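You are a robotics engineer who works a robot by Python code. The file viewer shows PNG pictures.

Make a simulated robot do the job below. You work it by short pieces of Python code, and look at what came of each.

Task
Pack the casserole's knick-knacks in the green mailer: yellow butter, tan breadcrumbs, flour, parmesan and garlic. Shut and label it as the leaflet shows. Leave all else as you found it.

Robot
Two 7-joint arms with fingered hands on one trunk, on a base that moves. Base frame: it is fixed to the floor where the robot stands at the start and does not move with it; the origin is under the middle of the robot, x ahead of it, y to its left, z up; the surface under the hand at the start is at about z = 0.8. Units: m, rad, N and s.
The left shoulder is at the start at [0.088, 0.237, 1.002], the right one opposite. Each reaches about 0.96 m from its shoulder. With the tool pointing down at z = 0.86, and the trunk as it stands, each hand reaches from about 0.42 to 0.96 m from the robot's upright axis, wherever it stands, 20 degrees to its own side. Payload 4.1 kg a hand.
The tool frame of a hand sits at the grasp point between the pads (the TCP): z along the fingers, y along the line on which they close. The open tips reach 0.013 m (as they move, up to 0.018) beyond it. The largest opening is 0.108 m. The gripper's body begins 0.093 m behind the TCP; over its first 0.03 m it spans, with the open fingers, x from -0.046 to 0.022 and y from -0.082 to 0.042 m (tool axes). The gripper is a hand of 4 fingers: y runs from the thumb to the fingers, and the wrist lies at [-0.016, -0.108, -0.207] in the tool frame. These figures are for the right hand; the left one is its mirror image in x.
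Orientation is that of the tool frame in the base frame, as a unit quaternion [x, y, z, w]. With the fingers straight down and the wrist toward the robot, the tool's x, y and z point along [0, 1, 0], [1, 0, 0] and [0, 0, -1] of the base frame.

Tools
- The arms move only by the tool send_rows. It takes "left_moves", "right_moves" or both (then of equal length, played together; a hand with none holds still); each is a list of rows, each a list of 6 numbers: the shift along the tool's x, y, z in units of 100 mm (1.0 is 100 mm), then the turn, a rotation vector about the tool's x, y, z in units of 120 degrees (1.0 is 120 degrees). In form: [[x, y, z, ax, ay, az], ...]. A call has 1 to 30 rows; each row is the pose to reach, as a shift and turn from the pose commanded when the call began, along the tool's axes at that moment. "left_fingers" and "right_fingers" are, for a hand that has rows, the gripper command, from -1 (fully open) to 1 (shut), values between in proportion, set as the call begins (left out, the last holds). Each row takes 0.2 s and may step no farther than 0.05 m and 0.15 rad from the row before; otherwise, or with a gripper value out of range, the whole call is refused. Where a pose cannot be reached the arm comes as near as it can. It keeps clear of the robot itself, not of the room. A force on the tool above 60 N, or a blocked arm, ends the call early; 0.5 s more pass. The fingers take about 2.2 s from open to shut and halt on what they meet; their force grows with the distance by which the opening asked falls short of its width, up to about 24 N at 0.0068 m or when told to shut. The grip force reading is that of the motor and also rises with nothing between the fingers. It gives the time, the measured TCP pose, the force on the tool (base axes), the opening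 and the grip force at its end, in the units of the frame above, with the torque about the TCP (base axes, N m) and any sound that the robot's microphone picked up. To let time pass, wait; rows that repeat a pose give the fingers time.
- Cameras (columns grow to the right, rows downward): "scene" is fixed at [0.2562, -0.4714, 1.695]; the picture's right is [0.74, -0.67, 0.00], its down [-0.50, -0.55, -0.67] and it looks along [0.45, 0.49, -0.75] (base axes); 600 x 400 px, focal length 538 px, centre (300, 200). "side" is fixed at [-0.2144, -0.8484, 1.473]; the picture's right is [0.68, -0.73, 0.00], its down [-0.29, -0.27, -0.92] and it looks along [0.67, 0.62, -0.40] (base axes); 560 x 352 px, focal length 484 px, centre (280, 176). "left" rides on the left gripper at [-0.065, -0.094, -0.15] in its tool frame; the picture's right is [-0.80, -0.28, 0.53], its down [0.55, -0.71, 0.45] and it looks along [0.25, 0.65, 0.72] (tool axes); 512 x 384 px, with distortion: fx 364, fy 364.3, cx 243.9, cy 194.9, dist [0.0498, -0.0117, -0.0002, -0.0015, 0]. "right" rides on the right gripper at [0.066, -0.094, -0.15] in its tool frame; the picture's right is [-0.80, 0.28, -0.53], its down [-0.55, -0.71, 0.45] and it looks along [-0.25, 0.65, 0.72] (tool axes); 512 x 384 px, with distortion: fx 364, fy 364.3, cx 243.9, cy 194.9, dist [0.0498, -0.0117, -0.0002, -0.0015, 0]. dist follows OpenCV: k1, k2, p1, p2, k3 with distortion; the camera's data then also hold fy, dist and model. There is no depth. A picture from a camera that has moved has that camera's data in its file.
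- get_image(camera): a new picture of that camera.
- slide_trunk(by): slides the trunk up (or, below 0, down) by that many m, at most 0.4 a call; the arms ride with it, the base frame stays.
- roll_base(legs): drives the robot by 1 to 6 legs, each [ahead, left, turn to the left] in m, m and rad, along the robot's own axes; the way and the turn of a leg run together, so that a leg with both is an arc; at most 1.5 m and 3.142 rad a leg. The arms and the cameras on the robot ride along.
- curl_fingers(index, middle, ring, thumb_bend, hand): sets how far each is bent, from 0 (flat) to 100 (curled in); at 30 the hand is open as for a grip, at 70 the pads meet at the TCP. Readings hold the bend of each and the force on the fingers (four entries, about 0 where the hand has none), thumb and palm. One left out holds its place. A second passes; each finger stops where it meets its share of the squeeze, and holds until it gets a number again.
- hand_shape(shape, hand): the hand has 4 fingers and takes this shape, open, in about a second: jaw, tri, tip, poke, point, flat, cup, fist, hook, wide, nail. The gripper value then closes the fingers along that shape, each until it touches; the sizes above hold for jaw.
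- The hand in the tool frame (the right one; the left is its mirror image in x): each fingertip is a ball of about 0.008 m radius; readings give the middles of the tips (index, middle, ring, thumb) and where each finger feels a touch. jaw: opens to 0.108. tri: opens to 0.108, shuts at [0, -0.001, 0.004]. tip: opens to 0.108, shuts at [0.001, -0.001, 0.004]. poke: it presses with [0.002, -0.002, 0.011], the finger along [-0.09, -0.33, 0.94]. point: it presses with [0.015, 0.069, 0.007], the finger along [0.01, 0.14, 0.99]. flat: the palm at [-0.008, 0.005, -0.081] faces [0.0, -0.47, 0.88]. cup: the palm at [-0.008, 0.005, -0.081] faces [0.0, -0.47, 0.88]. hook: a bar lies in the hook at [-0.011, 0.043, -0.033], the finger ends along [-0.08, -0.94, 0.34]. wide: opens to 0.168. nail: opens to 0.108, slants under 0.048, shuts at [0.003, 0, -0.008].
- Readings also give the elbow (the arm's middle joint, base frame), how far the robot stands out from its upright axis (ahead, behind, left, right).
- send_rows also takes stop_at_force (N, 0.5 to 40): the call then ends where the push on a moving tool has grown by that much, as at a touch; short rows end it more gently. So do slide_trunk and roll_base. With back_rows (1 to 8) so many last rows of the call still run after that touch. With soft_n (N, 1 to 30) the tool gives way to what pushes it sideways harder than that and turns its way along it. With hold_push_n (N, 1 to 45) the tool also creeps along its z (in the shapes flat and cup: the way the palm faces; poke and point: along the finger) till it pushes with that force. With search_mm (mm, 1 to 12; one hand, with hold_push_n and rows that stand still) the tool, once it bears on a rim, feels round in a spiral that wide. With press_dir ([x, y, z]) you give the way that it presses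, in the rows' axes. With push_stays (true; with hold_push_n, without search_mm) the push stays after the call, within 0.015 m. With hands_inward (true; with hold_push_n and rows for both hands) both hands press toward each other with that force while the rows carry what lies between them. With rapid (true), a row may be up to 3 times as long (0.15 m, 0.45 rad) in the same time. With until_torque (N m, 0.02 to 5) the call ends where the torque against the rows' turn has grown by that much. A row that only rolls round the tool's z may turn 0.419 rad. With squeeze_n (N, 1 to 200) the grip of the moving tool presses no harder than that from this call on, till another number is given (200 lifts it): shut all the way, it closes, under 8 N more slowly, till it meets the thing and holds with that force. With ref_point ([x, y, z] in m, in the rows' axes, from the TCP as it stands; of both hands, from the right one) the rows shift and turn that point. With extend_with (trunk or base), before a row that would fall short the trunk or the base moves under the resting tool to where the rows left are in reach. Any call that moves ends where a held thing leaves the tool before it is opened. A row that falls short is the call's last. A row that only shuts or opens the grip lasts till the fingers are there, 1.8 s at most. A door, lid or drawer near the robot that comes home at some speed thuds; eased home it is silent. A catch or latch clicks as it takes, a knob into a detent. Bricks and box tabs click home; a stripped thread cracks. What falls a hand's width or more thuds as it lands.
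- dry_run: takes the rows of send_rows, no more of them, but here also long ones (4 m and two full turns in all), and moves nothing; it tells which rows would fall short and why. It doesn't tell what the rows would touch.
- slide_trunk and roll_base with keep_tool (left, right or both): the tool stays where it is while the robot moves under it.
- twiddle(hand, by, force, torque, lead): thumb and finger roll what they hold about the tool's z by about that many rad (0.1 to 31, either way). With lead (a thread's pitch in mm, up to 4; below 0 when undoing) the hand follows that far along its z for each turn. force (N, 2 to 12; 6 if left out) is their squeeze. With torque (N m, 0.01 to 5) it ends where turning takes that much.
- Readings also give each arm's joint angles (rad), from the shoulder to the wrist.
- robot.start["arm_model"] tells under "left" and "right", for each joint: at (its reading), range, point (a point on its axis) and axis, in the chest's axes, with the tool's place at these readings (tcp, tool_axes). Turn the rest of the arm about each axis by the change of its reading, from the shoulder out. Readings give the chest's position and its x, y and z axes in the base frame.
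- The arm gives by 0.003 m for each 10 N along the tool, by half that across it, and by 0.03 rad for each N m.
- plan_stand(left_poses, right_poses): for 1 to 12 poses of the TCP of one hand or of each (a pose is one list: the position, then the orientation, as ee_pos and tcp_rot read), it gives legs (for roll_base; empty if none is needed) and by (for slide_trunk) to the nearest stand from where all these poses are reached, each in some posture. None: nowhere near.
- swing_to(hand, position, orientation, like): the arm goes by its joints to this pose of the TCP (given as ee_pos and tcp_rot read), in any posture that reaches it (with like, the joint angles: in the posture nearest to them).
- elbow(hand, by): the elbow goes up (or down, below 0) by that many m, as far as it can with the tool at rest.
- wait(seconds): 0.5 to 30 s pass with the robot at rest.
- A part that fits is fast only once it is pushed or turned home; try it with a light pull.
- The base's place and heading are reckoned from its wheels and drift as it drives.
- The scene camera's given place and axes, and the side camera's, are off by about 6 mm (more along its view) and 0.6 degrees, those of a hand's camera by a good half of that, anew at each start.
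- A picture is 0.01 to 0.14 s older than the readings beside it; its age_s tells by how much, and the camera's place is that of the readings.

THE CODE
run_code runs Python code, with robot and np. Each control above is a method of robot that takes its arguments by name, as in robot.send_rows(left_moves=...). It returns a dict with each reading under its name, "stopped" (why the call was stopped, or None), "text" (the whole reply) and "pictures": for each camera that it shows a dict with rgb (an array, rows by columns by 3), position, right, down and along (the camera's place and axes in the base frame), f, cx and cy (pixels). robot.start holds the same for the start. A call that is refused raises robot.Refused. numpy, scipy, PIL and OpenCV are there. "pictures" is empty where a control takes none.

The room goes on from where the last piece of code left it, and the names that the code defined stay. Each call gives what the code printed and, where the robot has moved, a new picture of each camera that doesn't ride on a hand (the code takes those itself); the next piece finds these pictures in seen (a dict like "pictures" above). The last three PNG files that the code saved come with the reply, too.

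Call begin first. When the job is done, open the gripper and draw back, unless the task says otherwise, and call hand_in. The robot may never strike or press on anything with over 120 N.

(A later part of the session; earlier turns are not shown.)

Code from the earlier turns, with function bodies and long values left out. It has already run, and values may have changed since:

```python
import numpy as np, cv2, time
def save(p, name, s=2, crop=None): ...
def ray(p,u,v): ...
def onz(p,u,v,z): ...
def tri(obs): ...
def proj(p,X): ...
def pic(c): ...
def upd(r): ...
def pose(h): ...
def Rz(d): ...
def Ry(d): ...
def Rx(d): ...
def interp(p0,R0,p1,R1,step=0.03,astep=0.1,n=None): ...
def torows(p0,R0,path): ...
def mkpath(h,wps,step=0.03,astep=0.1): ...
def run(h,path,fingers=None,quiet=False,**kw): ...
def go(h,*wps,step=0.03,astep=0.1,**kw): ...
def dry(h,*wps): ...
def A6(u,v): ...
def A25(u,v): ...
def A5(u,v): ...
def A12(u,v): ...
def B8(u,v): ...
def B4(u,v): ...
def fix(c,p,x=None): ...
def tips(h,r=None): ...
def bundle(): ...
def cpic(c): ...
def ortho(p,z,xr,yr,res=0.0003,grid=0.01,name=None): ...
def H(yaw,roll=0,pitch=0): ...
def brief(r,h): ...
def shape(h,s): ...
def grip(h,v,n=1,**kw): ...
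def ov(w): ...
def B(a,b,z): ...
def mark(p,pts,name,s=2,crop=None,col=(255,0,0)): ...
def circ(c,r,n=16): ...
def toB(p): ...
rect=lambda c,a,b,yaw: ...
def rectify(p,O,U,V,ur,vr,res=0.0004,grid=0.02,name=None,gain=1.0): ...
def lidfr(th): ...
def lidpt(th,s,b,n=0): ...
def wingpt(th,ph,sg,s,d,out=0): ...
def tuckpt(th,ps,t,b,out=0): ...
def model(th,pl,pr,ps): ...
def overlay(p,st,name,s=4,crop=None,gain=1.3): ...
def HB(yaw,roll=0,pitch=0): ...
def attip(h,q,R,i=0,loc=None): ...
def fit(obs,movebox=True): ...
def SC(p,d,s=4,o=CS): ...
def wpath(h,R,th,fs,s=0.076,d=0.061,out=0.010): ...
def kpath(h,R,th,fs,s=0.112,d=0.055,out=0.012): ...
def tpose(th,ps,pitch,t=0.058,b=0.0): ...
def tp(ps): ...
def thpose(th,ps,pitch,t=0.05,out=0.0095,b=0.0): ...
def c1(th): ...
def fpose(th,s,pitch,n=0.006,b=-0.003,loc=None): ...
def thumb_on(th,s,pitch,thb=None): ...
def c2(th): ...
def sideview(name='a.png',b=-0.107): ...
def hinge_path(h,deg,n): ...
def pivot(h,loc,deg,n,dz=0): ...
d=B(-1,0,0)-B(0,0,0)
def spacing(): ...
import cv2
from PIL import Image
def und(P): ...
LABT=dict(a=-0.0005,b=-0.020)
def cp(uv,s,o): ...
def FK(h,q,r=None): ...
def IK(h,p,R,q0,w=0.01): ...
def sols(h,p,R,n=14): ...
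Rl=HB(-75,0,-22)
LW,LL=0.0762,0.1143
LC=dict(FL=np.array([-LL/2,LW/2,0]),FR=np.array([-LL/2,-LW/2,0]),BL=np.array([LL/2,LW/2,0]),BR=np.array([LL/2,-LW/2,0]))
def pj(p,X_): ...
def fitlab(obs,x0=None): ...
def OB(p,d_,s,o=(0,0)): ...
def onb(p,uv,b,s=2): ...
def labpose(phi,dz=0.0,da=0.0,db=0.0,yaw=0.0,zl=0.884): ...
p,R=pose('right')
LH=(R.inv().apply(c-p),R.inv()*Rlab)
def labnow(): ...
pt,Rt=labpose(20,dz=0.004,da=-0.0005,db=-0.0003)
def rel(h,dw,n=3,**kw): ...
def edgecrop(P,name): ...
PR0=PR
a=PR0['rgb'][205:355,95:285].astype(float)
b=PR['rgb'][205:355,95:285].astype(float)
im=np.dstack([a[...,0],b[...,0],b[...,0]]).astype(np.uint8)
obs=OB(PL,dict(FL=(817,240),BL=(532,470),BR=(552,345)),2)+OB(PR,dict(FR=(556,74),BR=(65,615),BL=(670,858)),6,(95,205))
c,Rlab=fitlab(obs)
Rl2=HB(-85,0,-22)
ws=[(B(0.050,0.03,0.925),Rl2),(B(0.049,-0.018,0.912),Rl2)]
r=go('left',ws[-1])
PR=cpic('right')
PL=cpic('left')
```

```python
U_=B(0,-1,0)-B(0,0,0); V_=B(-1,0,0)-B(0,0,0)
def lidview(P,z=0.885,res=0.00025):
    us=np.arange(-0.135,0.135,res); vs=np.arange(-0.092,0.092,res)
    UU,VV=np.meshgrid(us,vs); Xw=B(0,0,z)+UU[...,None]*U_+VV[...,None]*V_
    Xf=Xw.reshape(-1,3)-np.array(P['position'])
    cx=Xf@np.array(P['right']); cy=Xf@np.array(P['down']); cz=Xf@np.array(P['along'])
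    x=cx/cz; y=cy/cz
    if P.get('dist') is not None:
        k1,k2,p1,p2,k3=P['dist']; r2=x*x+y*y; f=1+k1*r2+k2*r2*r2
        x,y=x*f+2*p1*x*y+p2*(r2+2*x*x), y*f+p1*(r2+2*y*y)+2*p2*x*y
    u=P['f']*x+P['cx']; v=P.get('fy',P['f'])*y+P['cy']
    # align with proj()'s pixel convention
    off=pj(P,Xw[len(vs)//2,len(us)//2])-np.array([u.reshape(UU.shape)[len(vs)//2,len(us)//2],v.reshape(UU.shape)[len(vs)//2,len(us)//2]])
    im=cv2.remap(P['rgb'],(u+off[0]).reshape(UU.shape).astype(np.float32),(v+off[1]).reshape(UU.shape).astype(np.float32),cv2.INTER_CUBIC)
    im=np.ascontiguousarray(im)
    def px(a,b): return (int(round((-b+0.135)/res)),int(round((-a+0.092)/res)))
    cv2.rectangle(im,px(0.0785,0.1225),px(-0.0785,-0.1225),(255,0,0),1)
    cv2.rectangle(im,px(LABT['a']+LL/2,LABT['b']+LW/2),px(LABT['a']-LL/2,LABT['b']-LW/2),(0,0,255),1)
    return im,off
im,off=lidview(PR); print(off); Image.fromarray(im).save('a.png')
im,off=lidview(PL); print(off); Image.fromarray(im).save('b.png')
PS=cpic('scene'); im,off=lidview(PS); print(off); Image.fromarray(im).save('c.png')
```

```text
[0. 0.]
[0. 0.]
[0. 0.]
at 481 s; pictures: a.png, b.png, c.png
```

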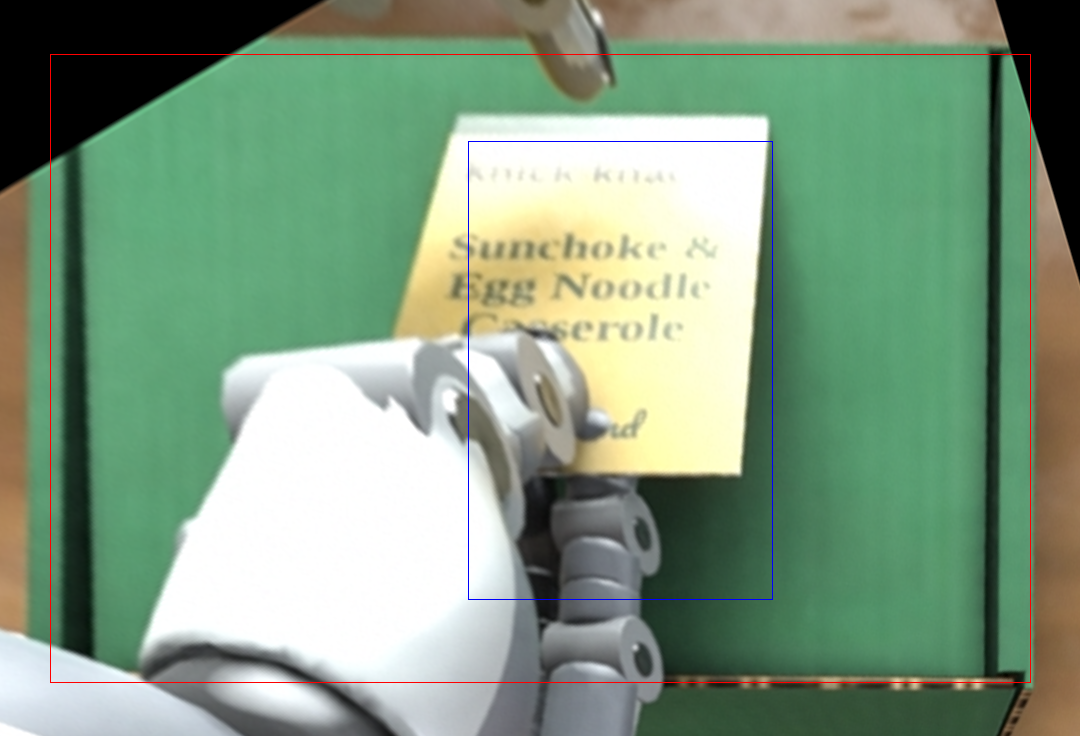

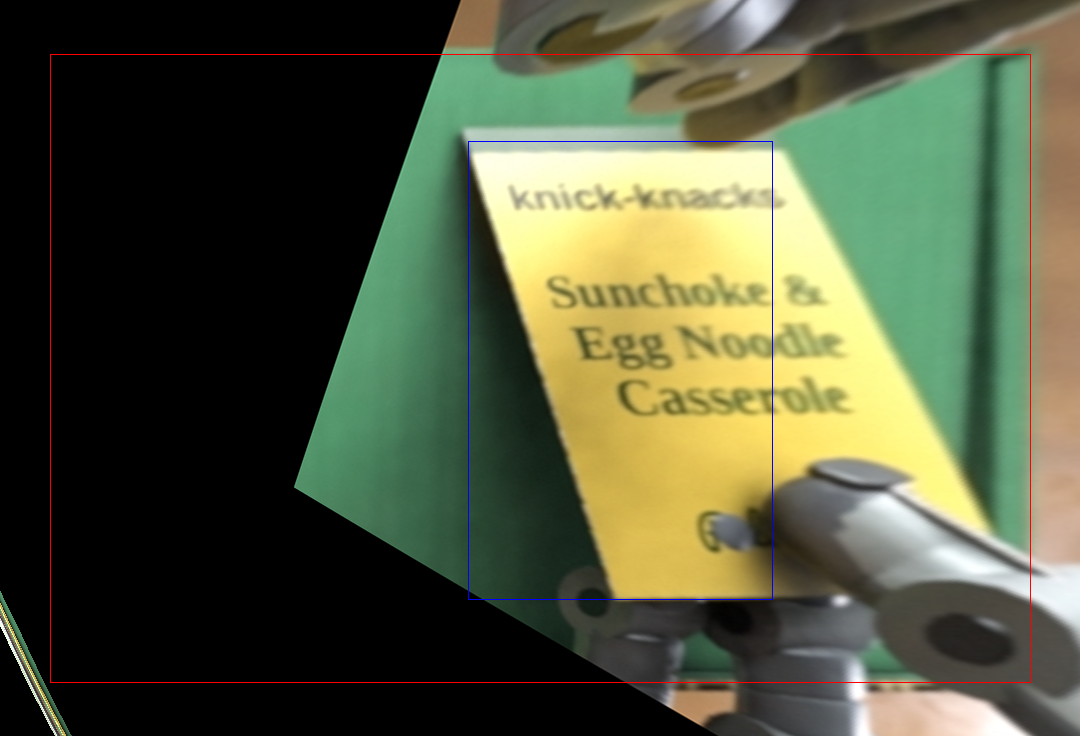

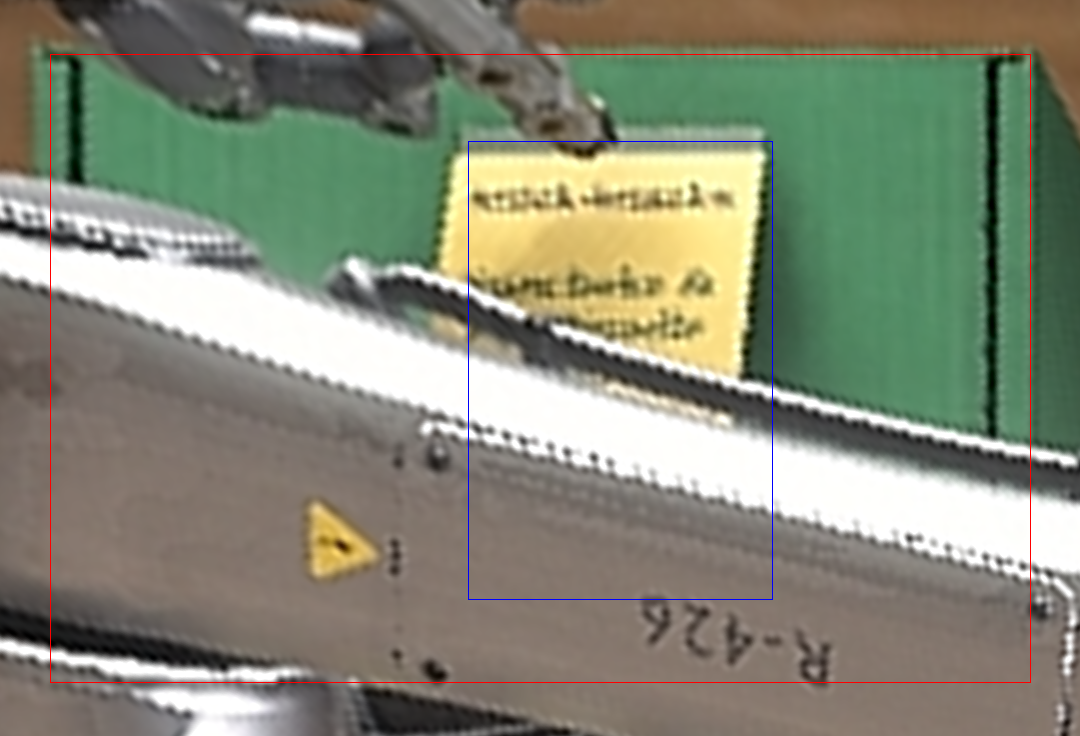

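```python
p0=pose('right')[0]
r=rel('right',d*0.0023,3); print(pose('right')[0]-p0,r['right_finger forces'],r['right_wrist_force'])
PL=cpic('left'); im,off=lidview(PL); Image.fromarray(im).save('b.png')
PS=cpic('scene'); im,off=lidview(PS); Image.fromarray(im).save('c.png')
```

```text
[-0.0015  0.0013  0.0011] [3.7, 2.0, 0.0, 0.0, 5.8, 0.0] [-0.4, 0.6, -0.3]
at 482 s; pictures: scene, side, b.png, c.png
```

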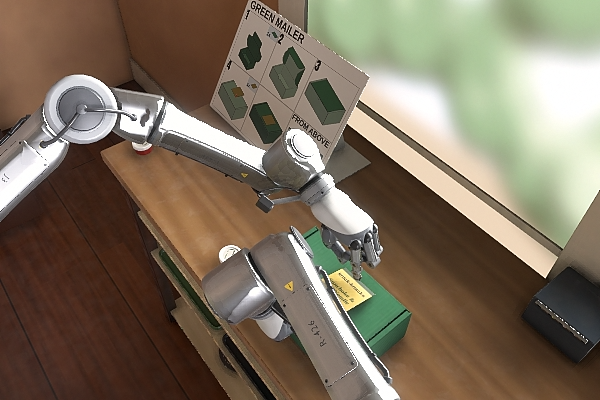

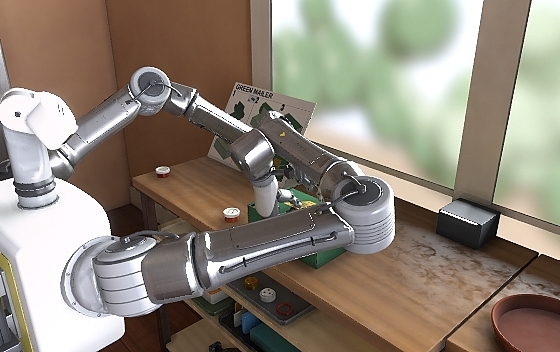

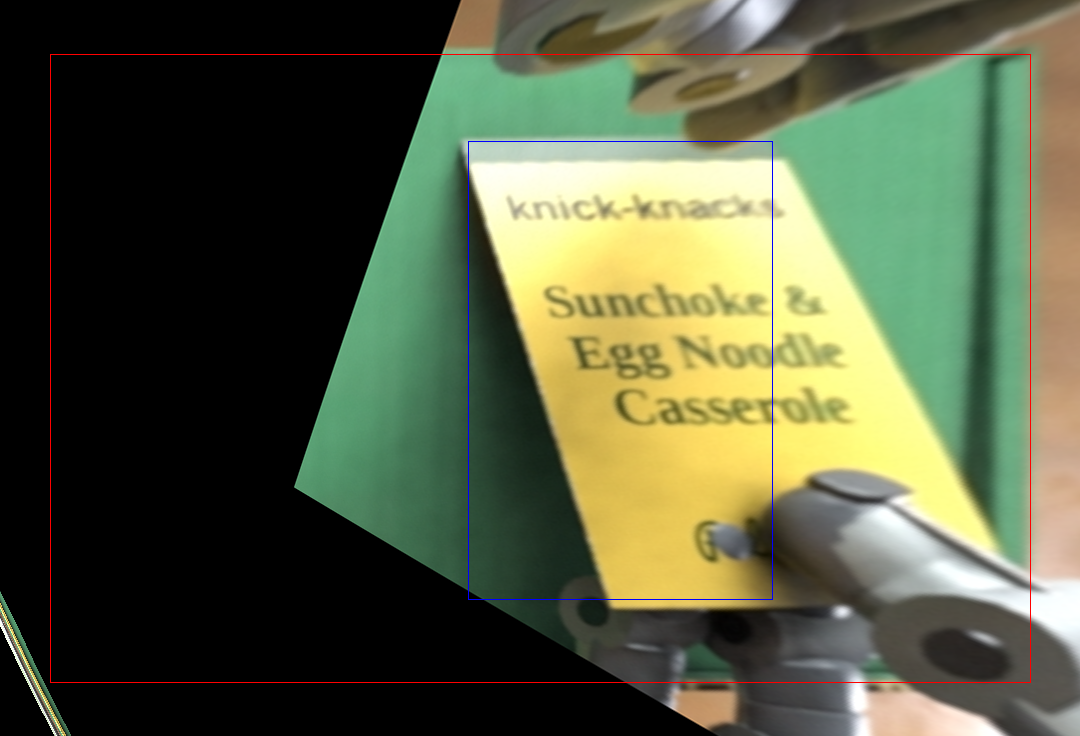

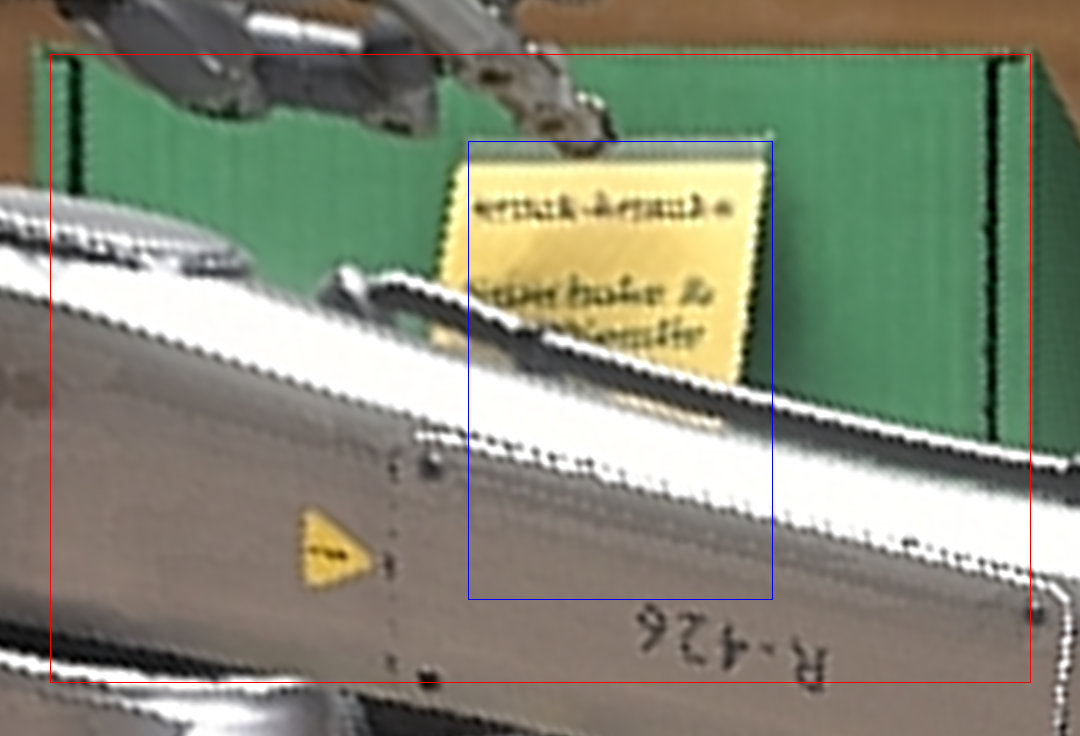

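```python
r=rel('left',d*0.005+np.array([0,0,-0.004]),3); print(np.round(toB(tips('left')[0]),4))
r=rel('left',[0,0,-0.011],11,stop_at_force=1.3); brief(r,'left'); print(np.round(toB(tips('left')[0]),4),r['left_finger forces'],r['right_finger forces'])
PL=cpic('left'); save(PL,'a.png',2); PR=cpic('right'); save(PR,'b.png',2)
```

```text
[ 0.0418 -0.0208  0.9049]
left t485.6 stop: stopped in row 10 (left hand): the force on the tool changed by as much as was asked; the commanded pose now lies on the row's line, as far along as the tool got pos [ 0.6831 -0.1458  0.9002] F [ 0.1 -0.2  0.3] open 0.0 g 0.1 ff [0.6, 0.1, 0.0, 0.0, 0.1, 0.1]
   > left_touch: [[-0.0046, 0.0013, 0.0113], -, -, -]
   > right_touch: [[0.0089, -0.0012, 0.0048], [-0.0112, 0.0013, 0.0033], -, [0.0016, -0.001, 0.0037]]
   > left joints allow a turn about the tool's z of: [0.873, -1.745]
   > stopped in row 10 (left hand): the force on the tool changed by as much as was asked; the commanded pose now lies on the row's line, as far along as the tool got
[ 0.0426 -0.0215  0.8973] [0.6, 0.1, 0.0, 0.0, 0.1, 0.1] [3.8, 2.0, 0.0, 0.0, 5.7, 0.1]
at 486 s; pictures: scene, side, a.png, b.png
```

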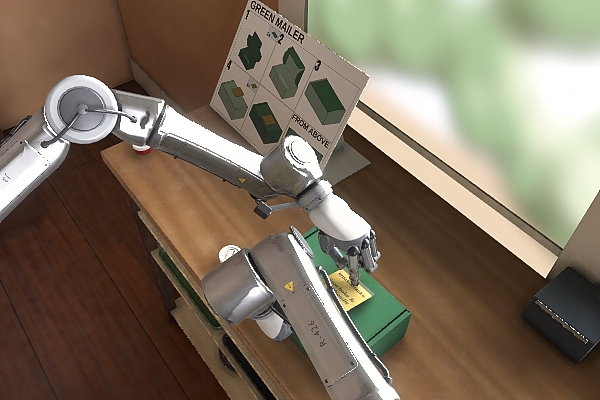

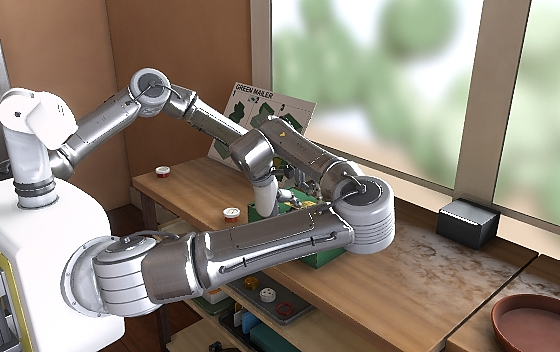

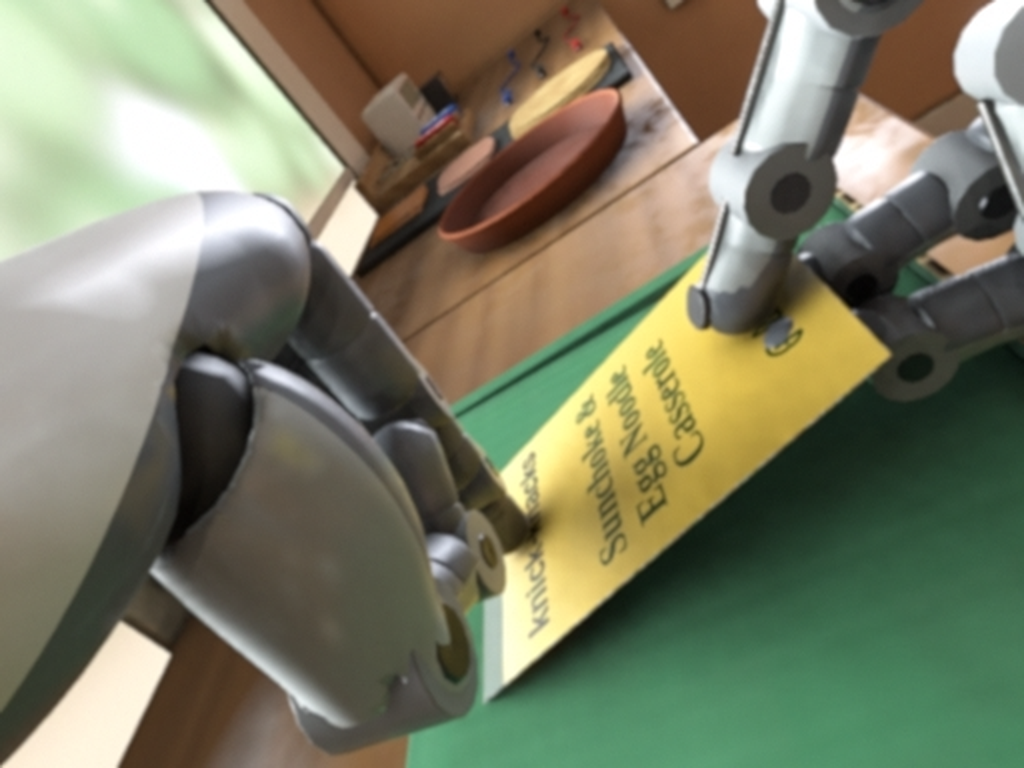

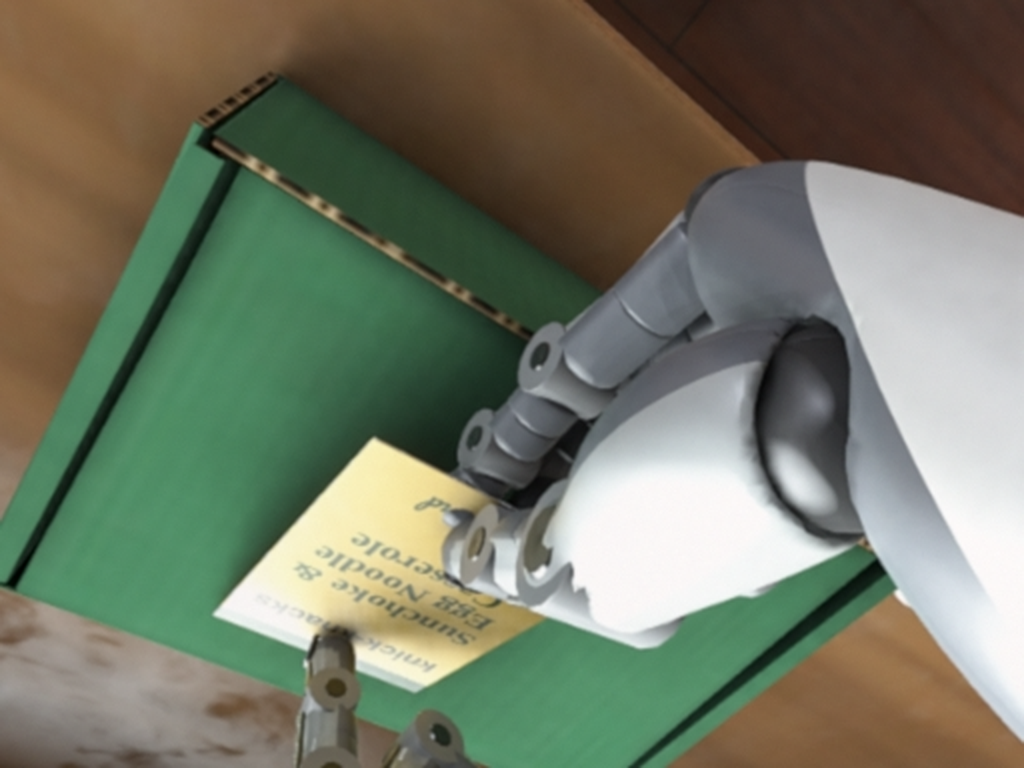

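```python
dn=list(map(float,pose('left')[1].inv().apply([0,0,-1.])))
r=robot.send_rows(left_moves=[[0]*6]*7,hold_push_n=2,push_stays=True,press_dir=dn); upd(r); brief(r,'left'); print(np.round(toB(tips('left')[0]),4),r['left_finger forces'],r['right_finger forces'])
r=robot.curl_fingers(hand='right',thumb_bend=55,index=69,middle=69); upd(r); brief(r,'right'); print(r['right_fingertips'],r['right_bend'],r['left_finger forces'],np.round(toB(tips('left')[0]),4))
PL=cpic('left'); save(PL,'a.png',2); PR=cpic('right'); save(PR,'b.png',2)
PS=cpic('scene'); im,off=lidview(PS); Image.fromarray(im).save('c.png')
```

```text
left t487.5 stop: None pos [ 0.6821 -0.1452  0.9   ] F [0.6 0.3 0.5] open 0.0 g 0.1 ff [0.4, 0.1, 0.0, 0.1, 0.1, 0.1]
   > left_mean force: [0.56, -0.04, 1.8]
   > left_still pressing with: 2
   > left_touch: [[-0.0043, -0.0008, 0.0098], -, -, -]
   > right_mean force: [-0.37, -0.24, -0.25]
   > right_touch: [[0.0088, -0.0013, 0.0043], [-0.0102, 0.0006, 0.0026], -, [0.0022, -0.001, 0.0035]]
   > left joints allow a turn about the tool's z of: [0.873, -1.745]
[ 0.0414 -0.0224  0.8973] [0.4, 0.1, 0.0, 0.1, 0.1, 0.1] [3.8, 1.9, 0.1, 0.0, 5.7, 0.0]
right t488.8 stop: None pos [ 0.5958 -0.1411  0.9172] F [ 0.7 -0.3 -0.4] open 0.0211 g 0.1 ff [0.1, 0.3, 0.0, 0.0, 0.1, 0.0]
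   > left_mean force: [0.03, -0.16, 1.72]
   > left_still pressing with: 2
   > left_touch: [[-0.0054, 0.0053, 0.0121], -, -, -]
   > right_mean force: [-0.15, 0.22, -0.19]
[[0.0089, 0.0062, 0.0051], [-0.0093, 0.0087, 0.0041], [-0.0279, -0.0037, -0.0711], [-0.0015, -0.0286, 0.0046]] [70.0, 70.0, 100.0, 58.0] [2.5, 0.0, 0.0, 0.0, 0.0, 0.0] [ 0.0413 -0.0236  0.8978]
at 489 s; pictures: scene, side, a.png, b.png, c.png
```

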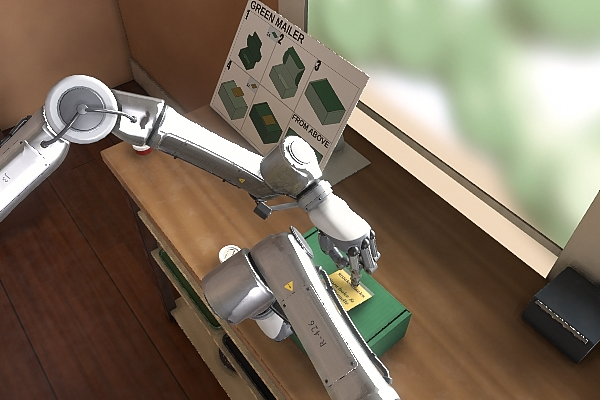

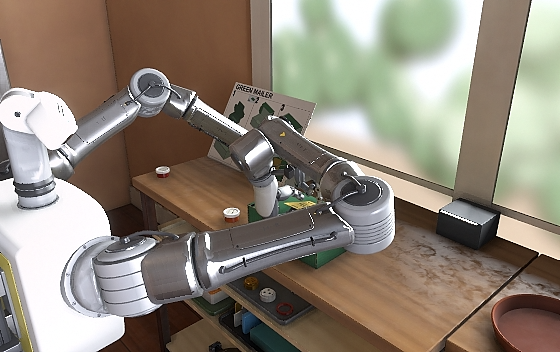

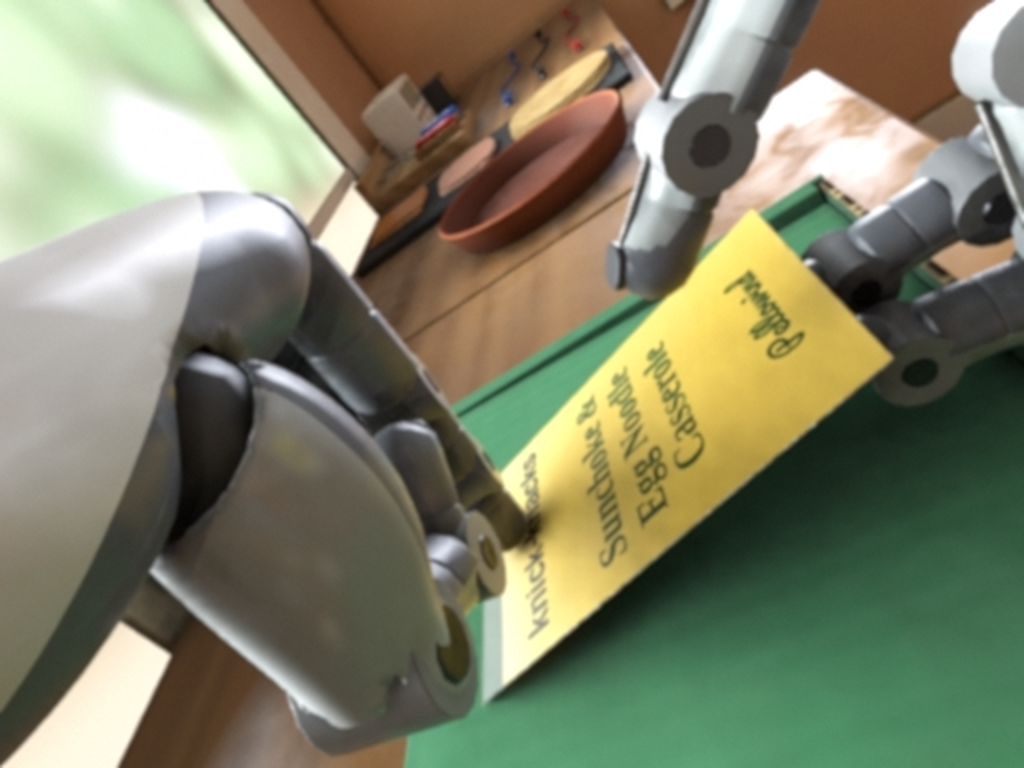

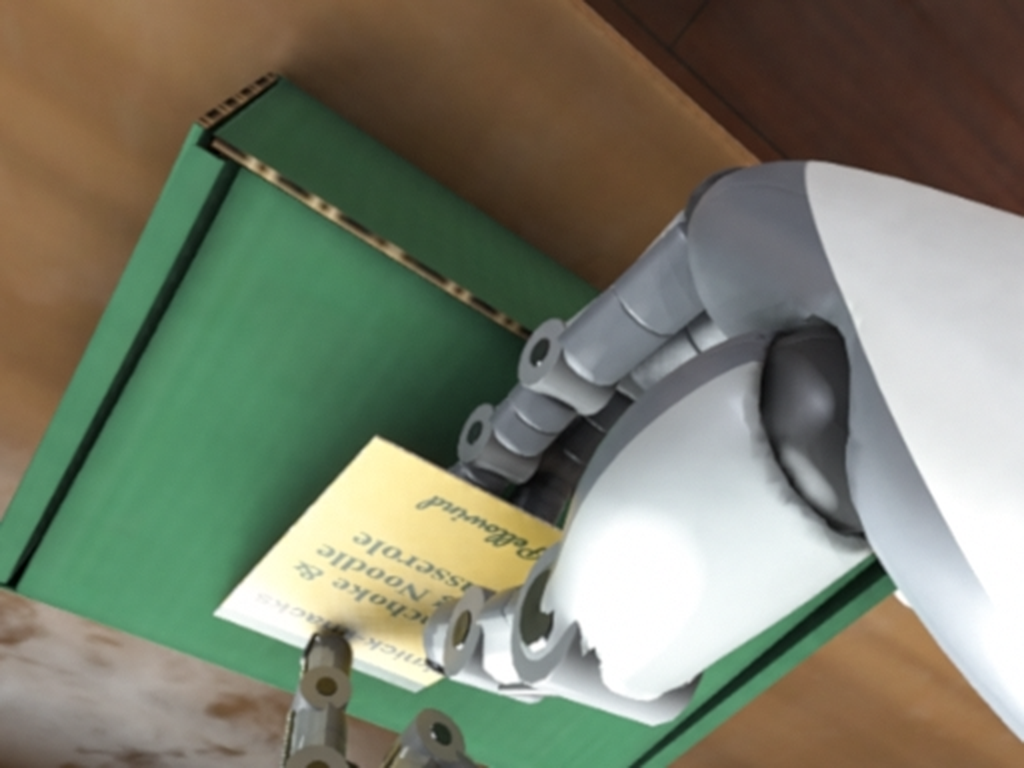

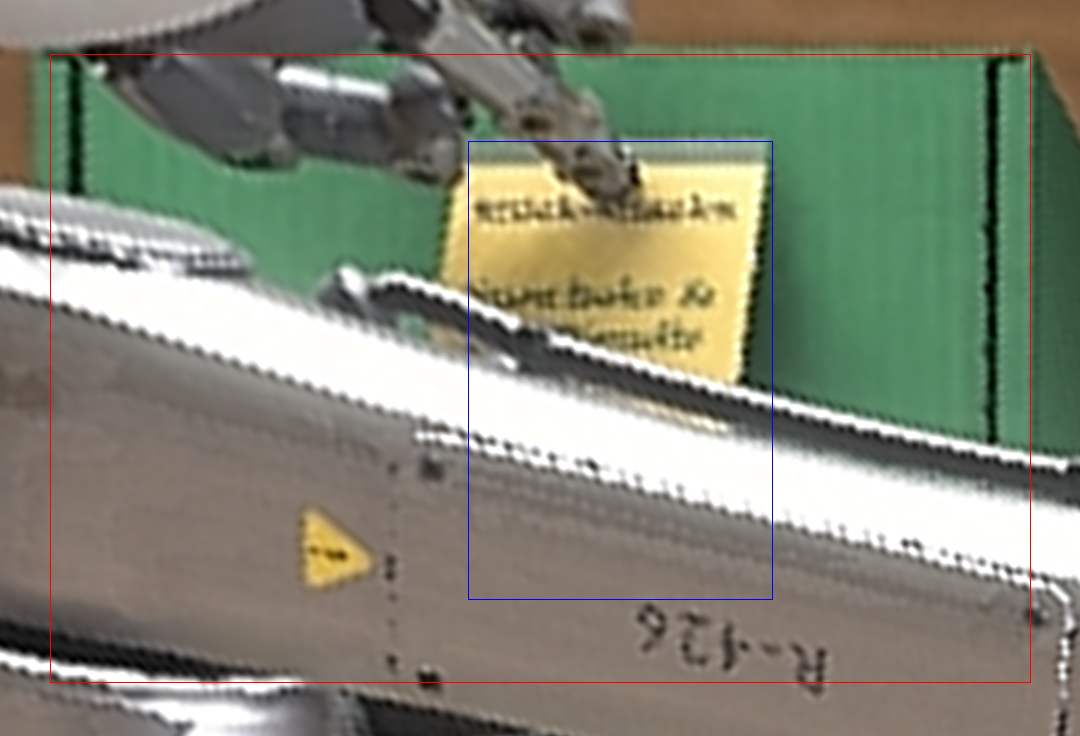

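```python
r=rel('right',d*0.015,10); print(r['stopped'],np.round(toB(tips('right')[1]),4),r['right_finger forces'],r['left_finger forces'],np.round(toB(tips('left')[0]),4),r.get('left_still pressing with'))
PL=cpic('left'); save(PL,'a.png',2); PR=cpic('right'); save(PR,'b.png',2)
PS=cpic('scene'); im,off=lidview(PS); Image.fromarray(im).save('c.png')
```

```text
None [-0.0557 -0.0074  0.9076] [0.1, 0.2, 0.0, 0.1, 0.0, 0.0] [2.0, 0.1, 0.0, 0.1, 0.0, 0.0] [ 0.0419 -0.0219  0.8949] 2
at 491 s; pictures: scene, side, a.png, b.png, c.png
```

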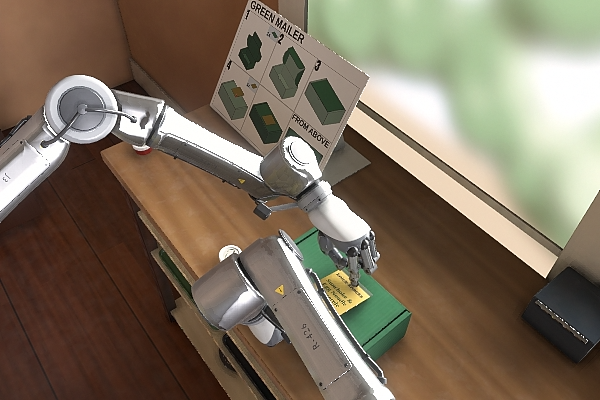

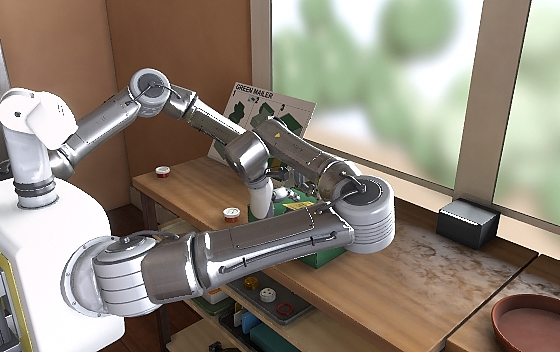

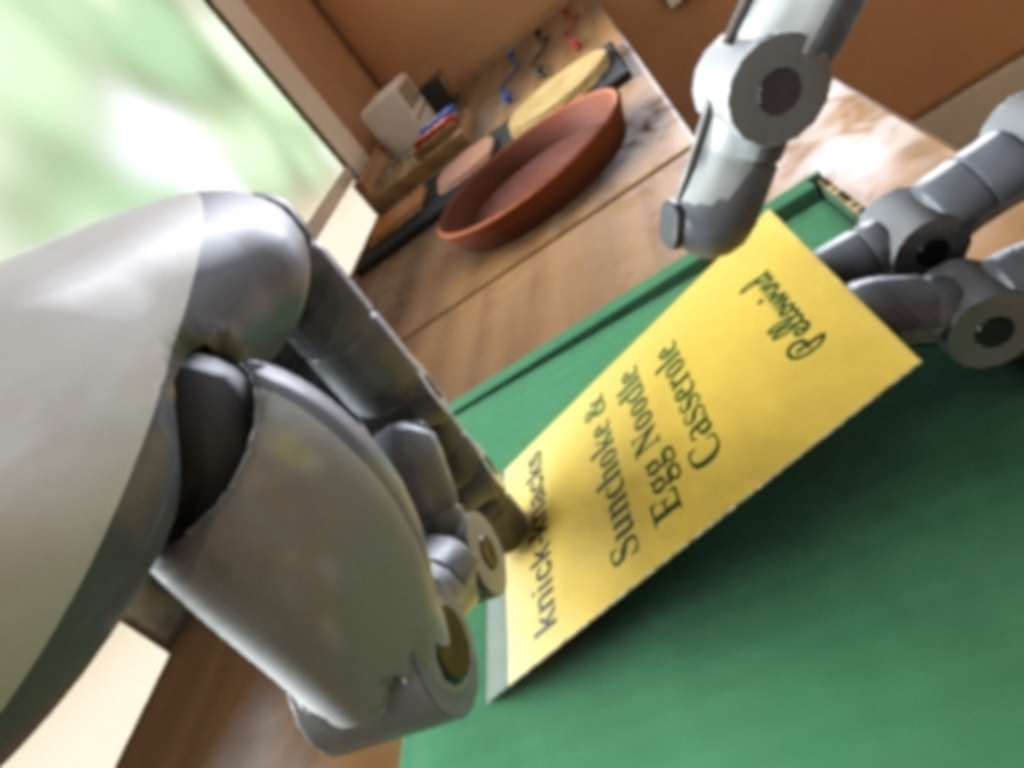

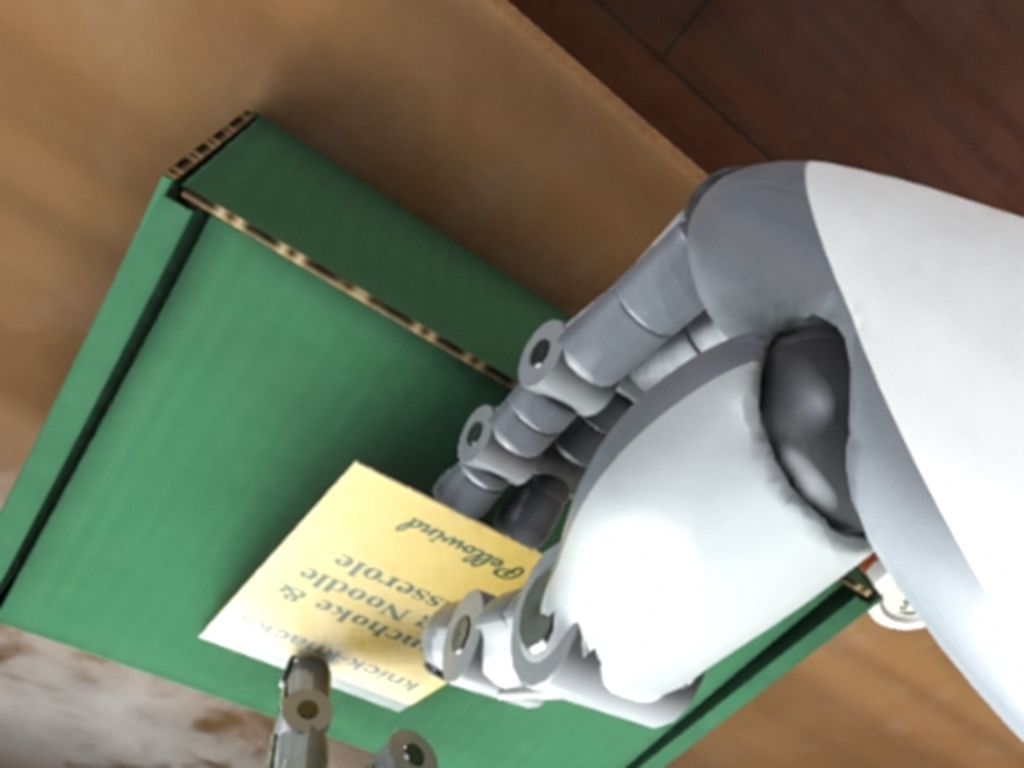

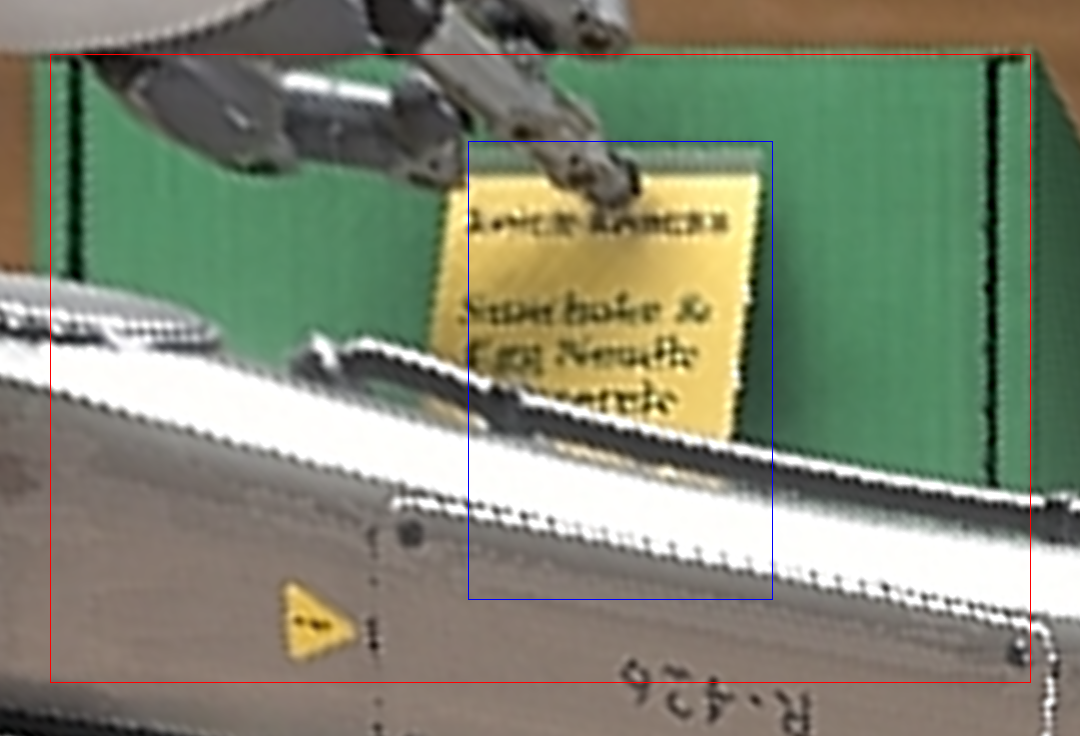

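```python
mv=pose('left')[1].inv().apply(B(0.003,-0.001,0)-B(0,0,0))*10
rows=[list(mv*(i+1)/4)+[0,0,0] for i in range(4)]; rows+= [rows[-1]]*2
r=robot.send_rows(left_moves=rows,hold_push_n=2,push_stays=True,press_dir=dn); upd(r); print(r['stopped'],np.round(toB(tips('left')[0]),4),r['left_finger forces'],r['right_finger forces'],r['left_mean force'])
PL=cpic('left'); save(PL,'a.png',2); PR=cpic('right'); im,off=lidview(PR); Image.fromarray(im).save('b.png')
PS=cpic('scene'); im,off=lidview(PS); Image.fromarray(im).save('c.png')
```

```text
None [ 0.045  -0.0195  0.8956] [1.7, 0.0, 0.1, 0.1, 0.0, 0.0] [0.1, 0.2, 0.1, 0.0, 0.0, 0.0] [0.37, -0.3, 2.24]
at 493 s; pictures: scene, side, a.png, b.png, c.png
```

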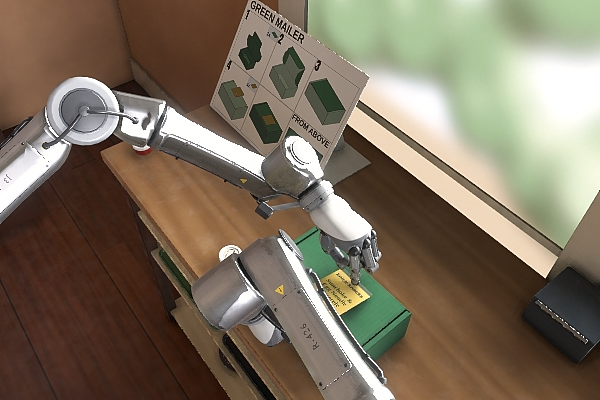

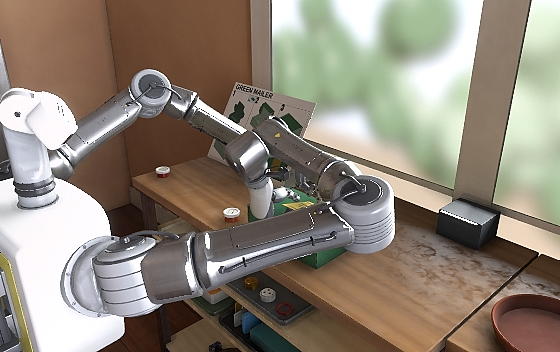

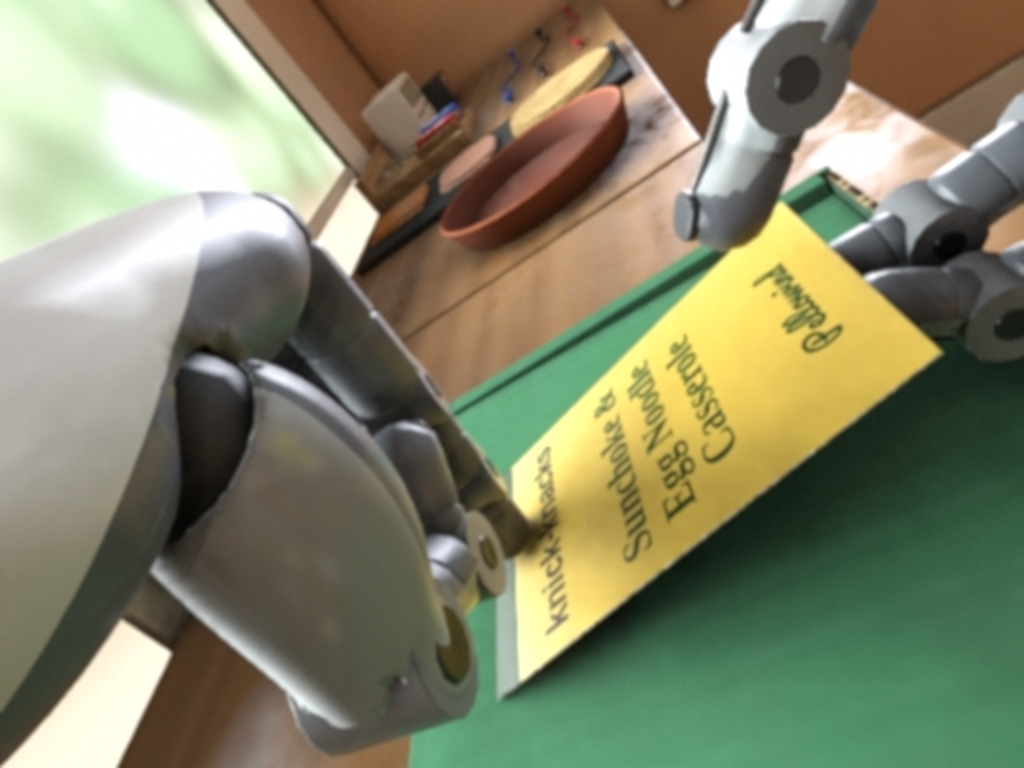

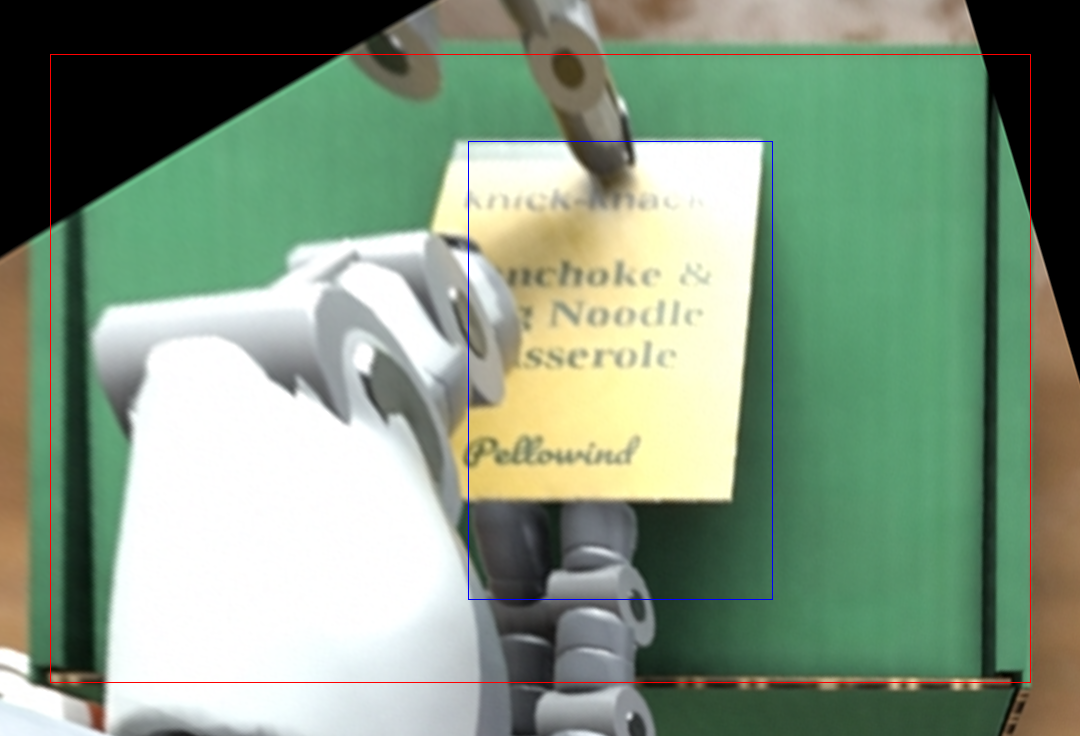

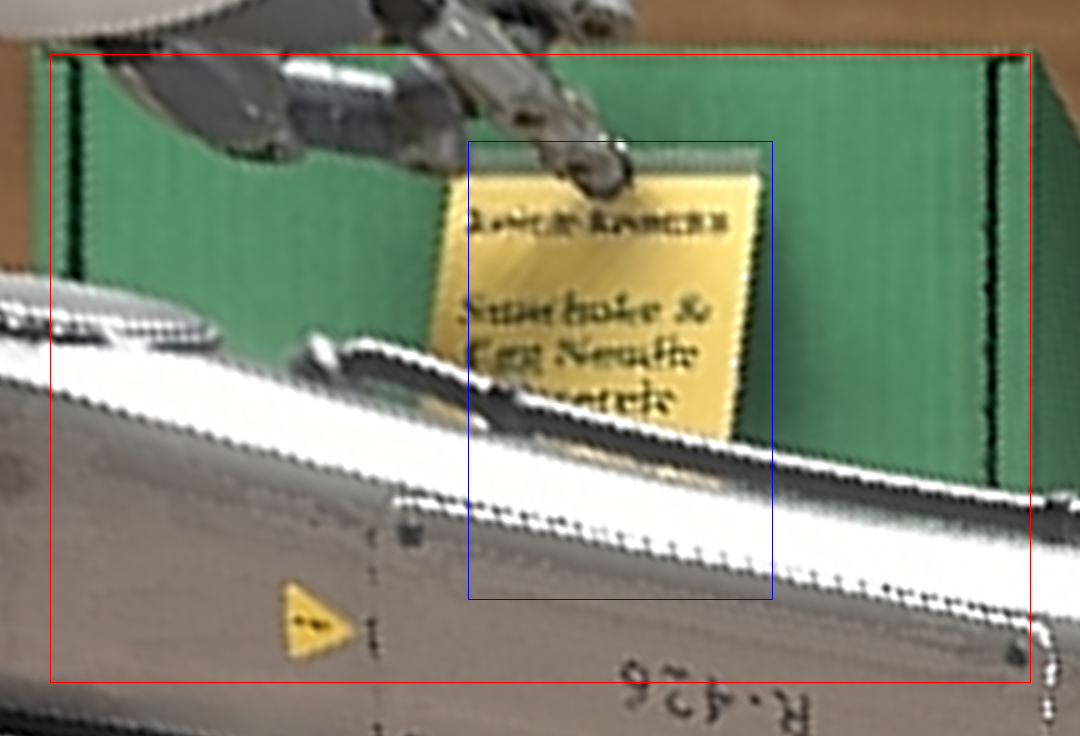

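```python
r=robot.send_rows(left_moves=[[0]*6]*6,hold_push_n=4,push_stays=True,press_dir=dn); upd(r); print(np.round(toB(tips('left')[0]),4),r['left_finger forces'],r['right_finger forces'],r['left_mean force'])
r=rel('right',d*0.005,10); print(r['stopped'],np.round(toB(tips('right')[1]),4),r['right_finger forces'],r['left_finger forces'],np.round(toB(tips('left')[0]),4),r.get('left_still pressing with'))
PL=cpic('left'); save(PL,'a.png',2)
PS=cpic('scene'); im,off=lidview(PS); Image.fromarray(im).save('c.png')
```

```text
[ 0.045  -0.0213  0.894 ] [4.5, 0.0, 0.0, 0.0, 0.0, 0.1] [0.2, 0.3, 0.0, 0.0, 0.0, 0.0] [0.66, 0.75, 3.18]
None [-0.0658 -0.0091  0.9078] [0.4, 0.0, 0.0, 0.1, 0.0, 0.0] [3.6, 0.1, 0.0, 0.0, 0.0, 0.0] [ 0.0452 -0.0211  0.8938] 4
at 497 s; pictures: scene, side, a.png, c.png
```

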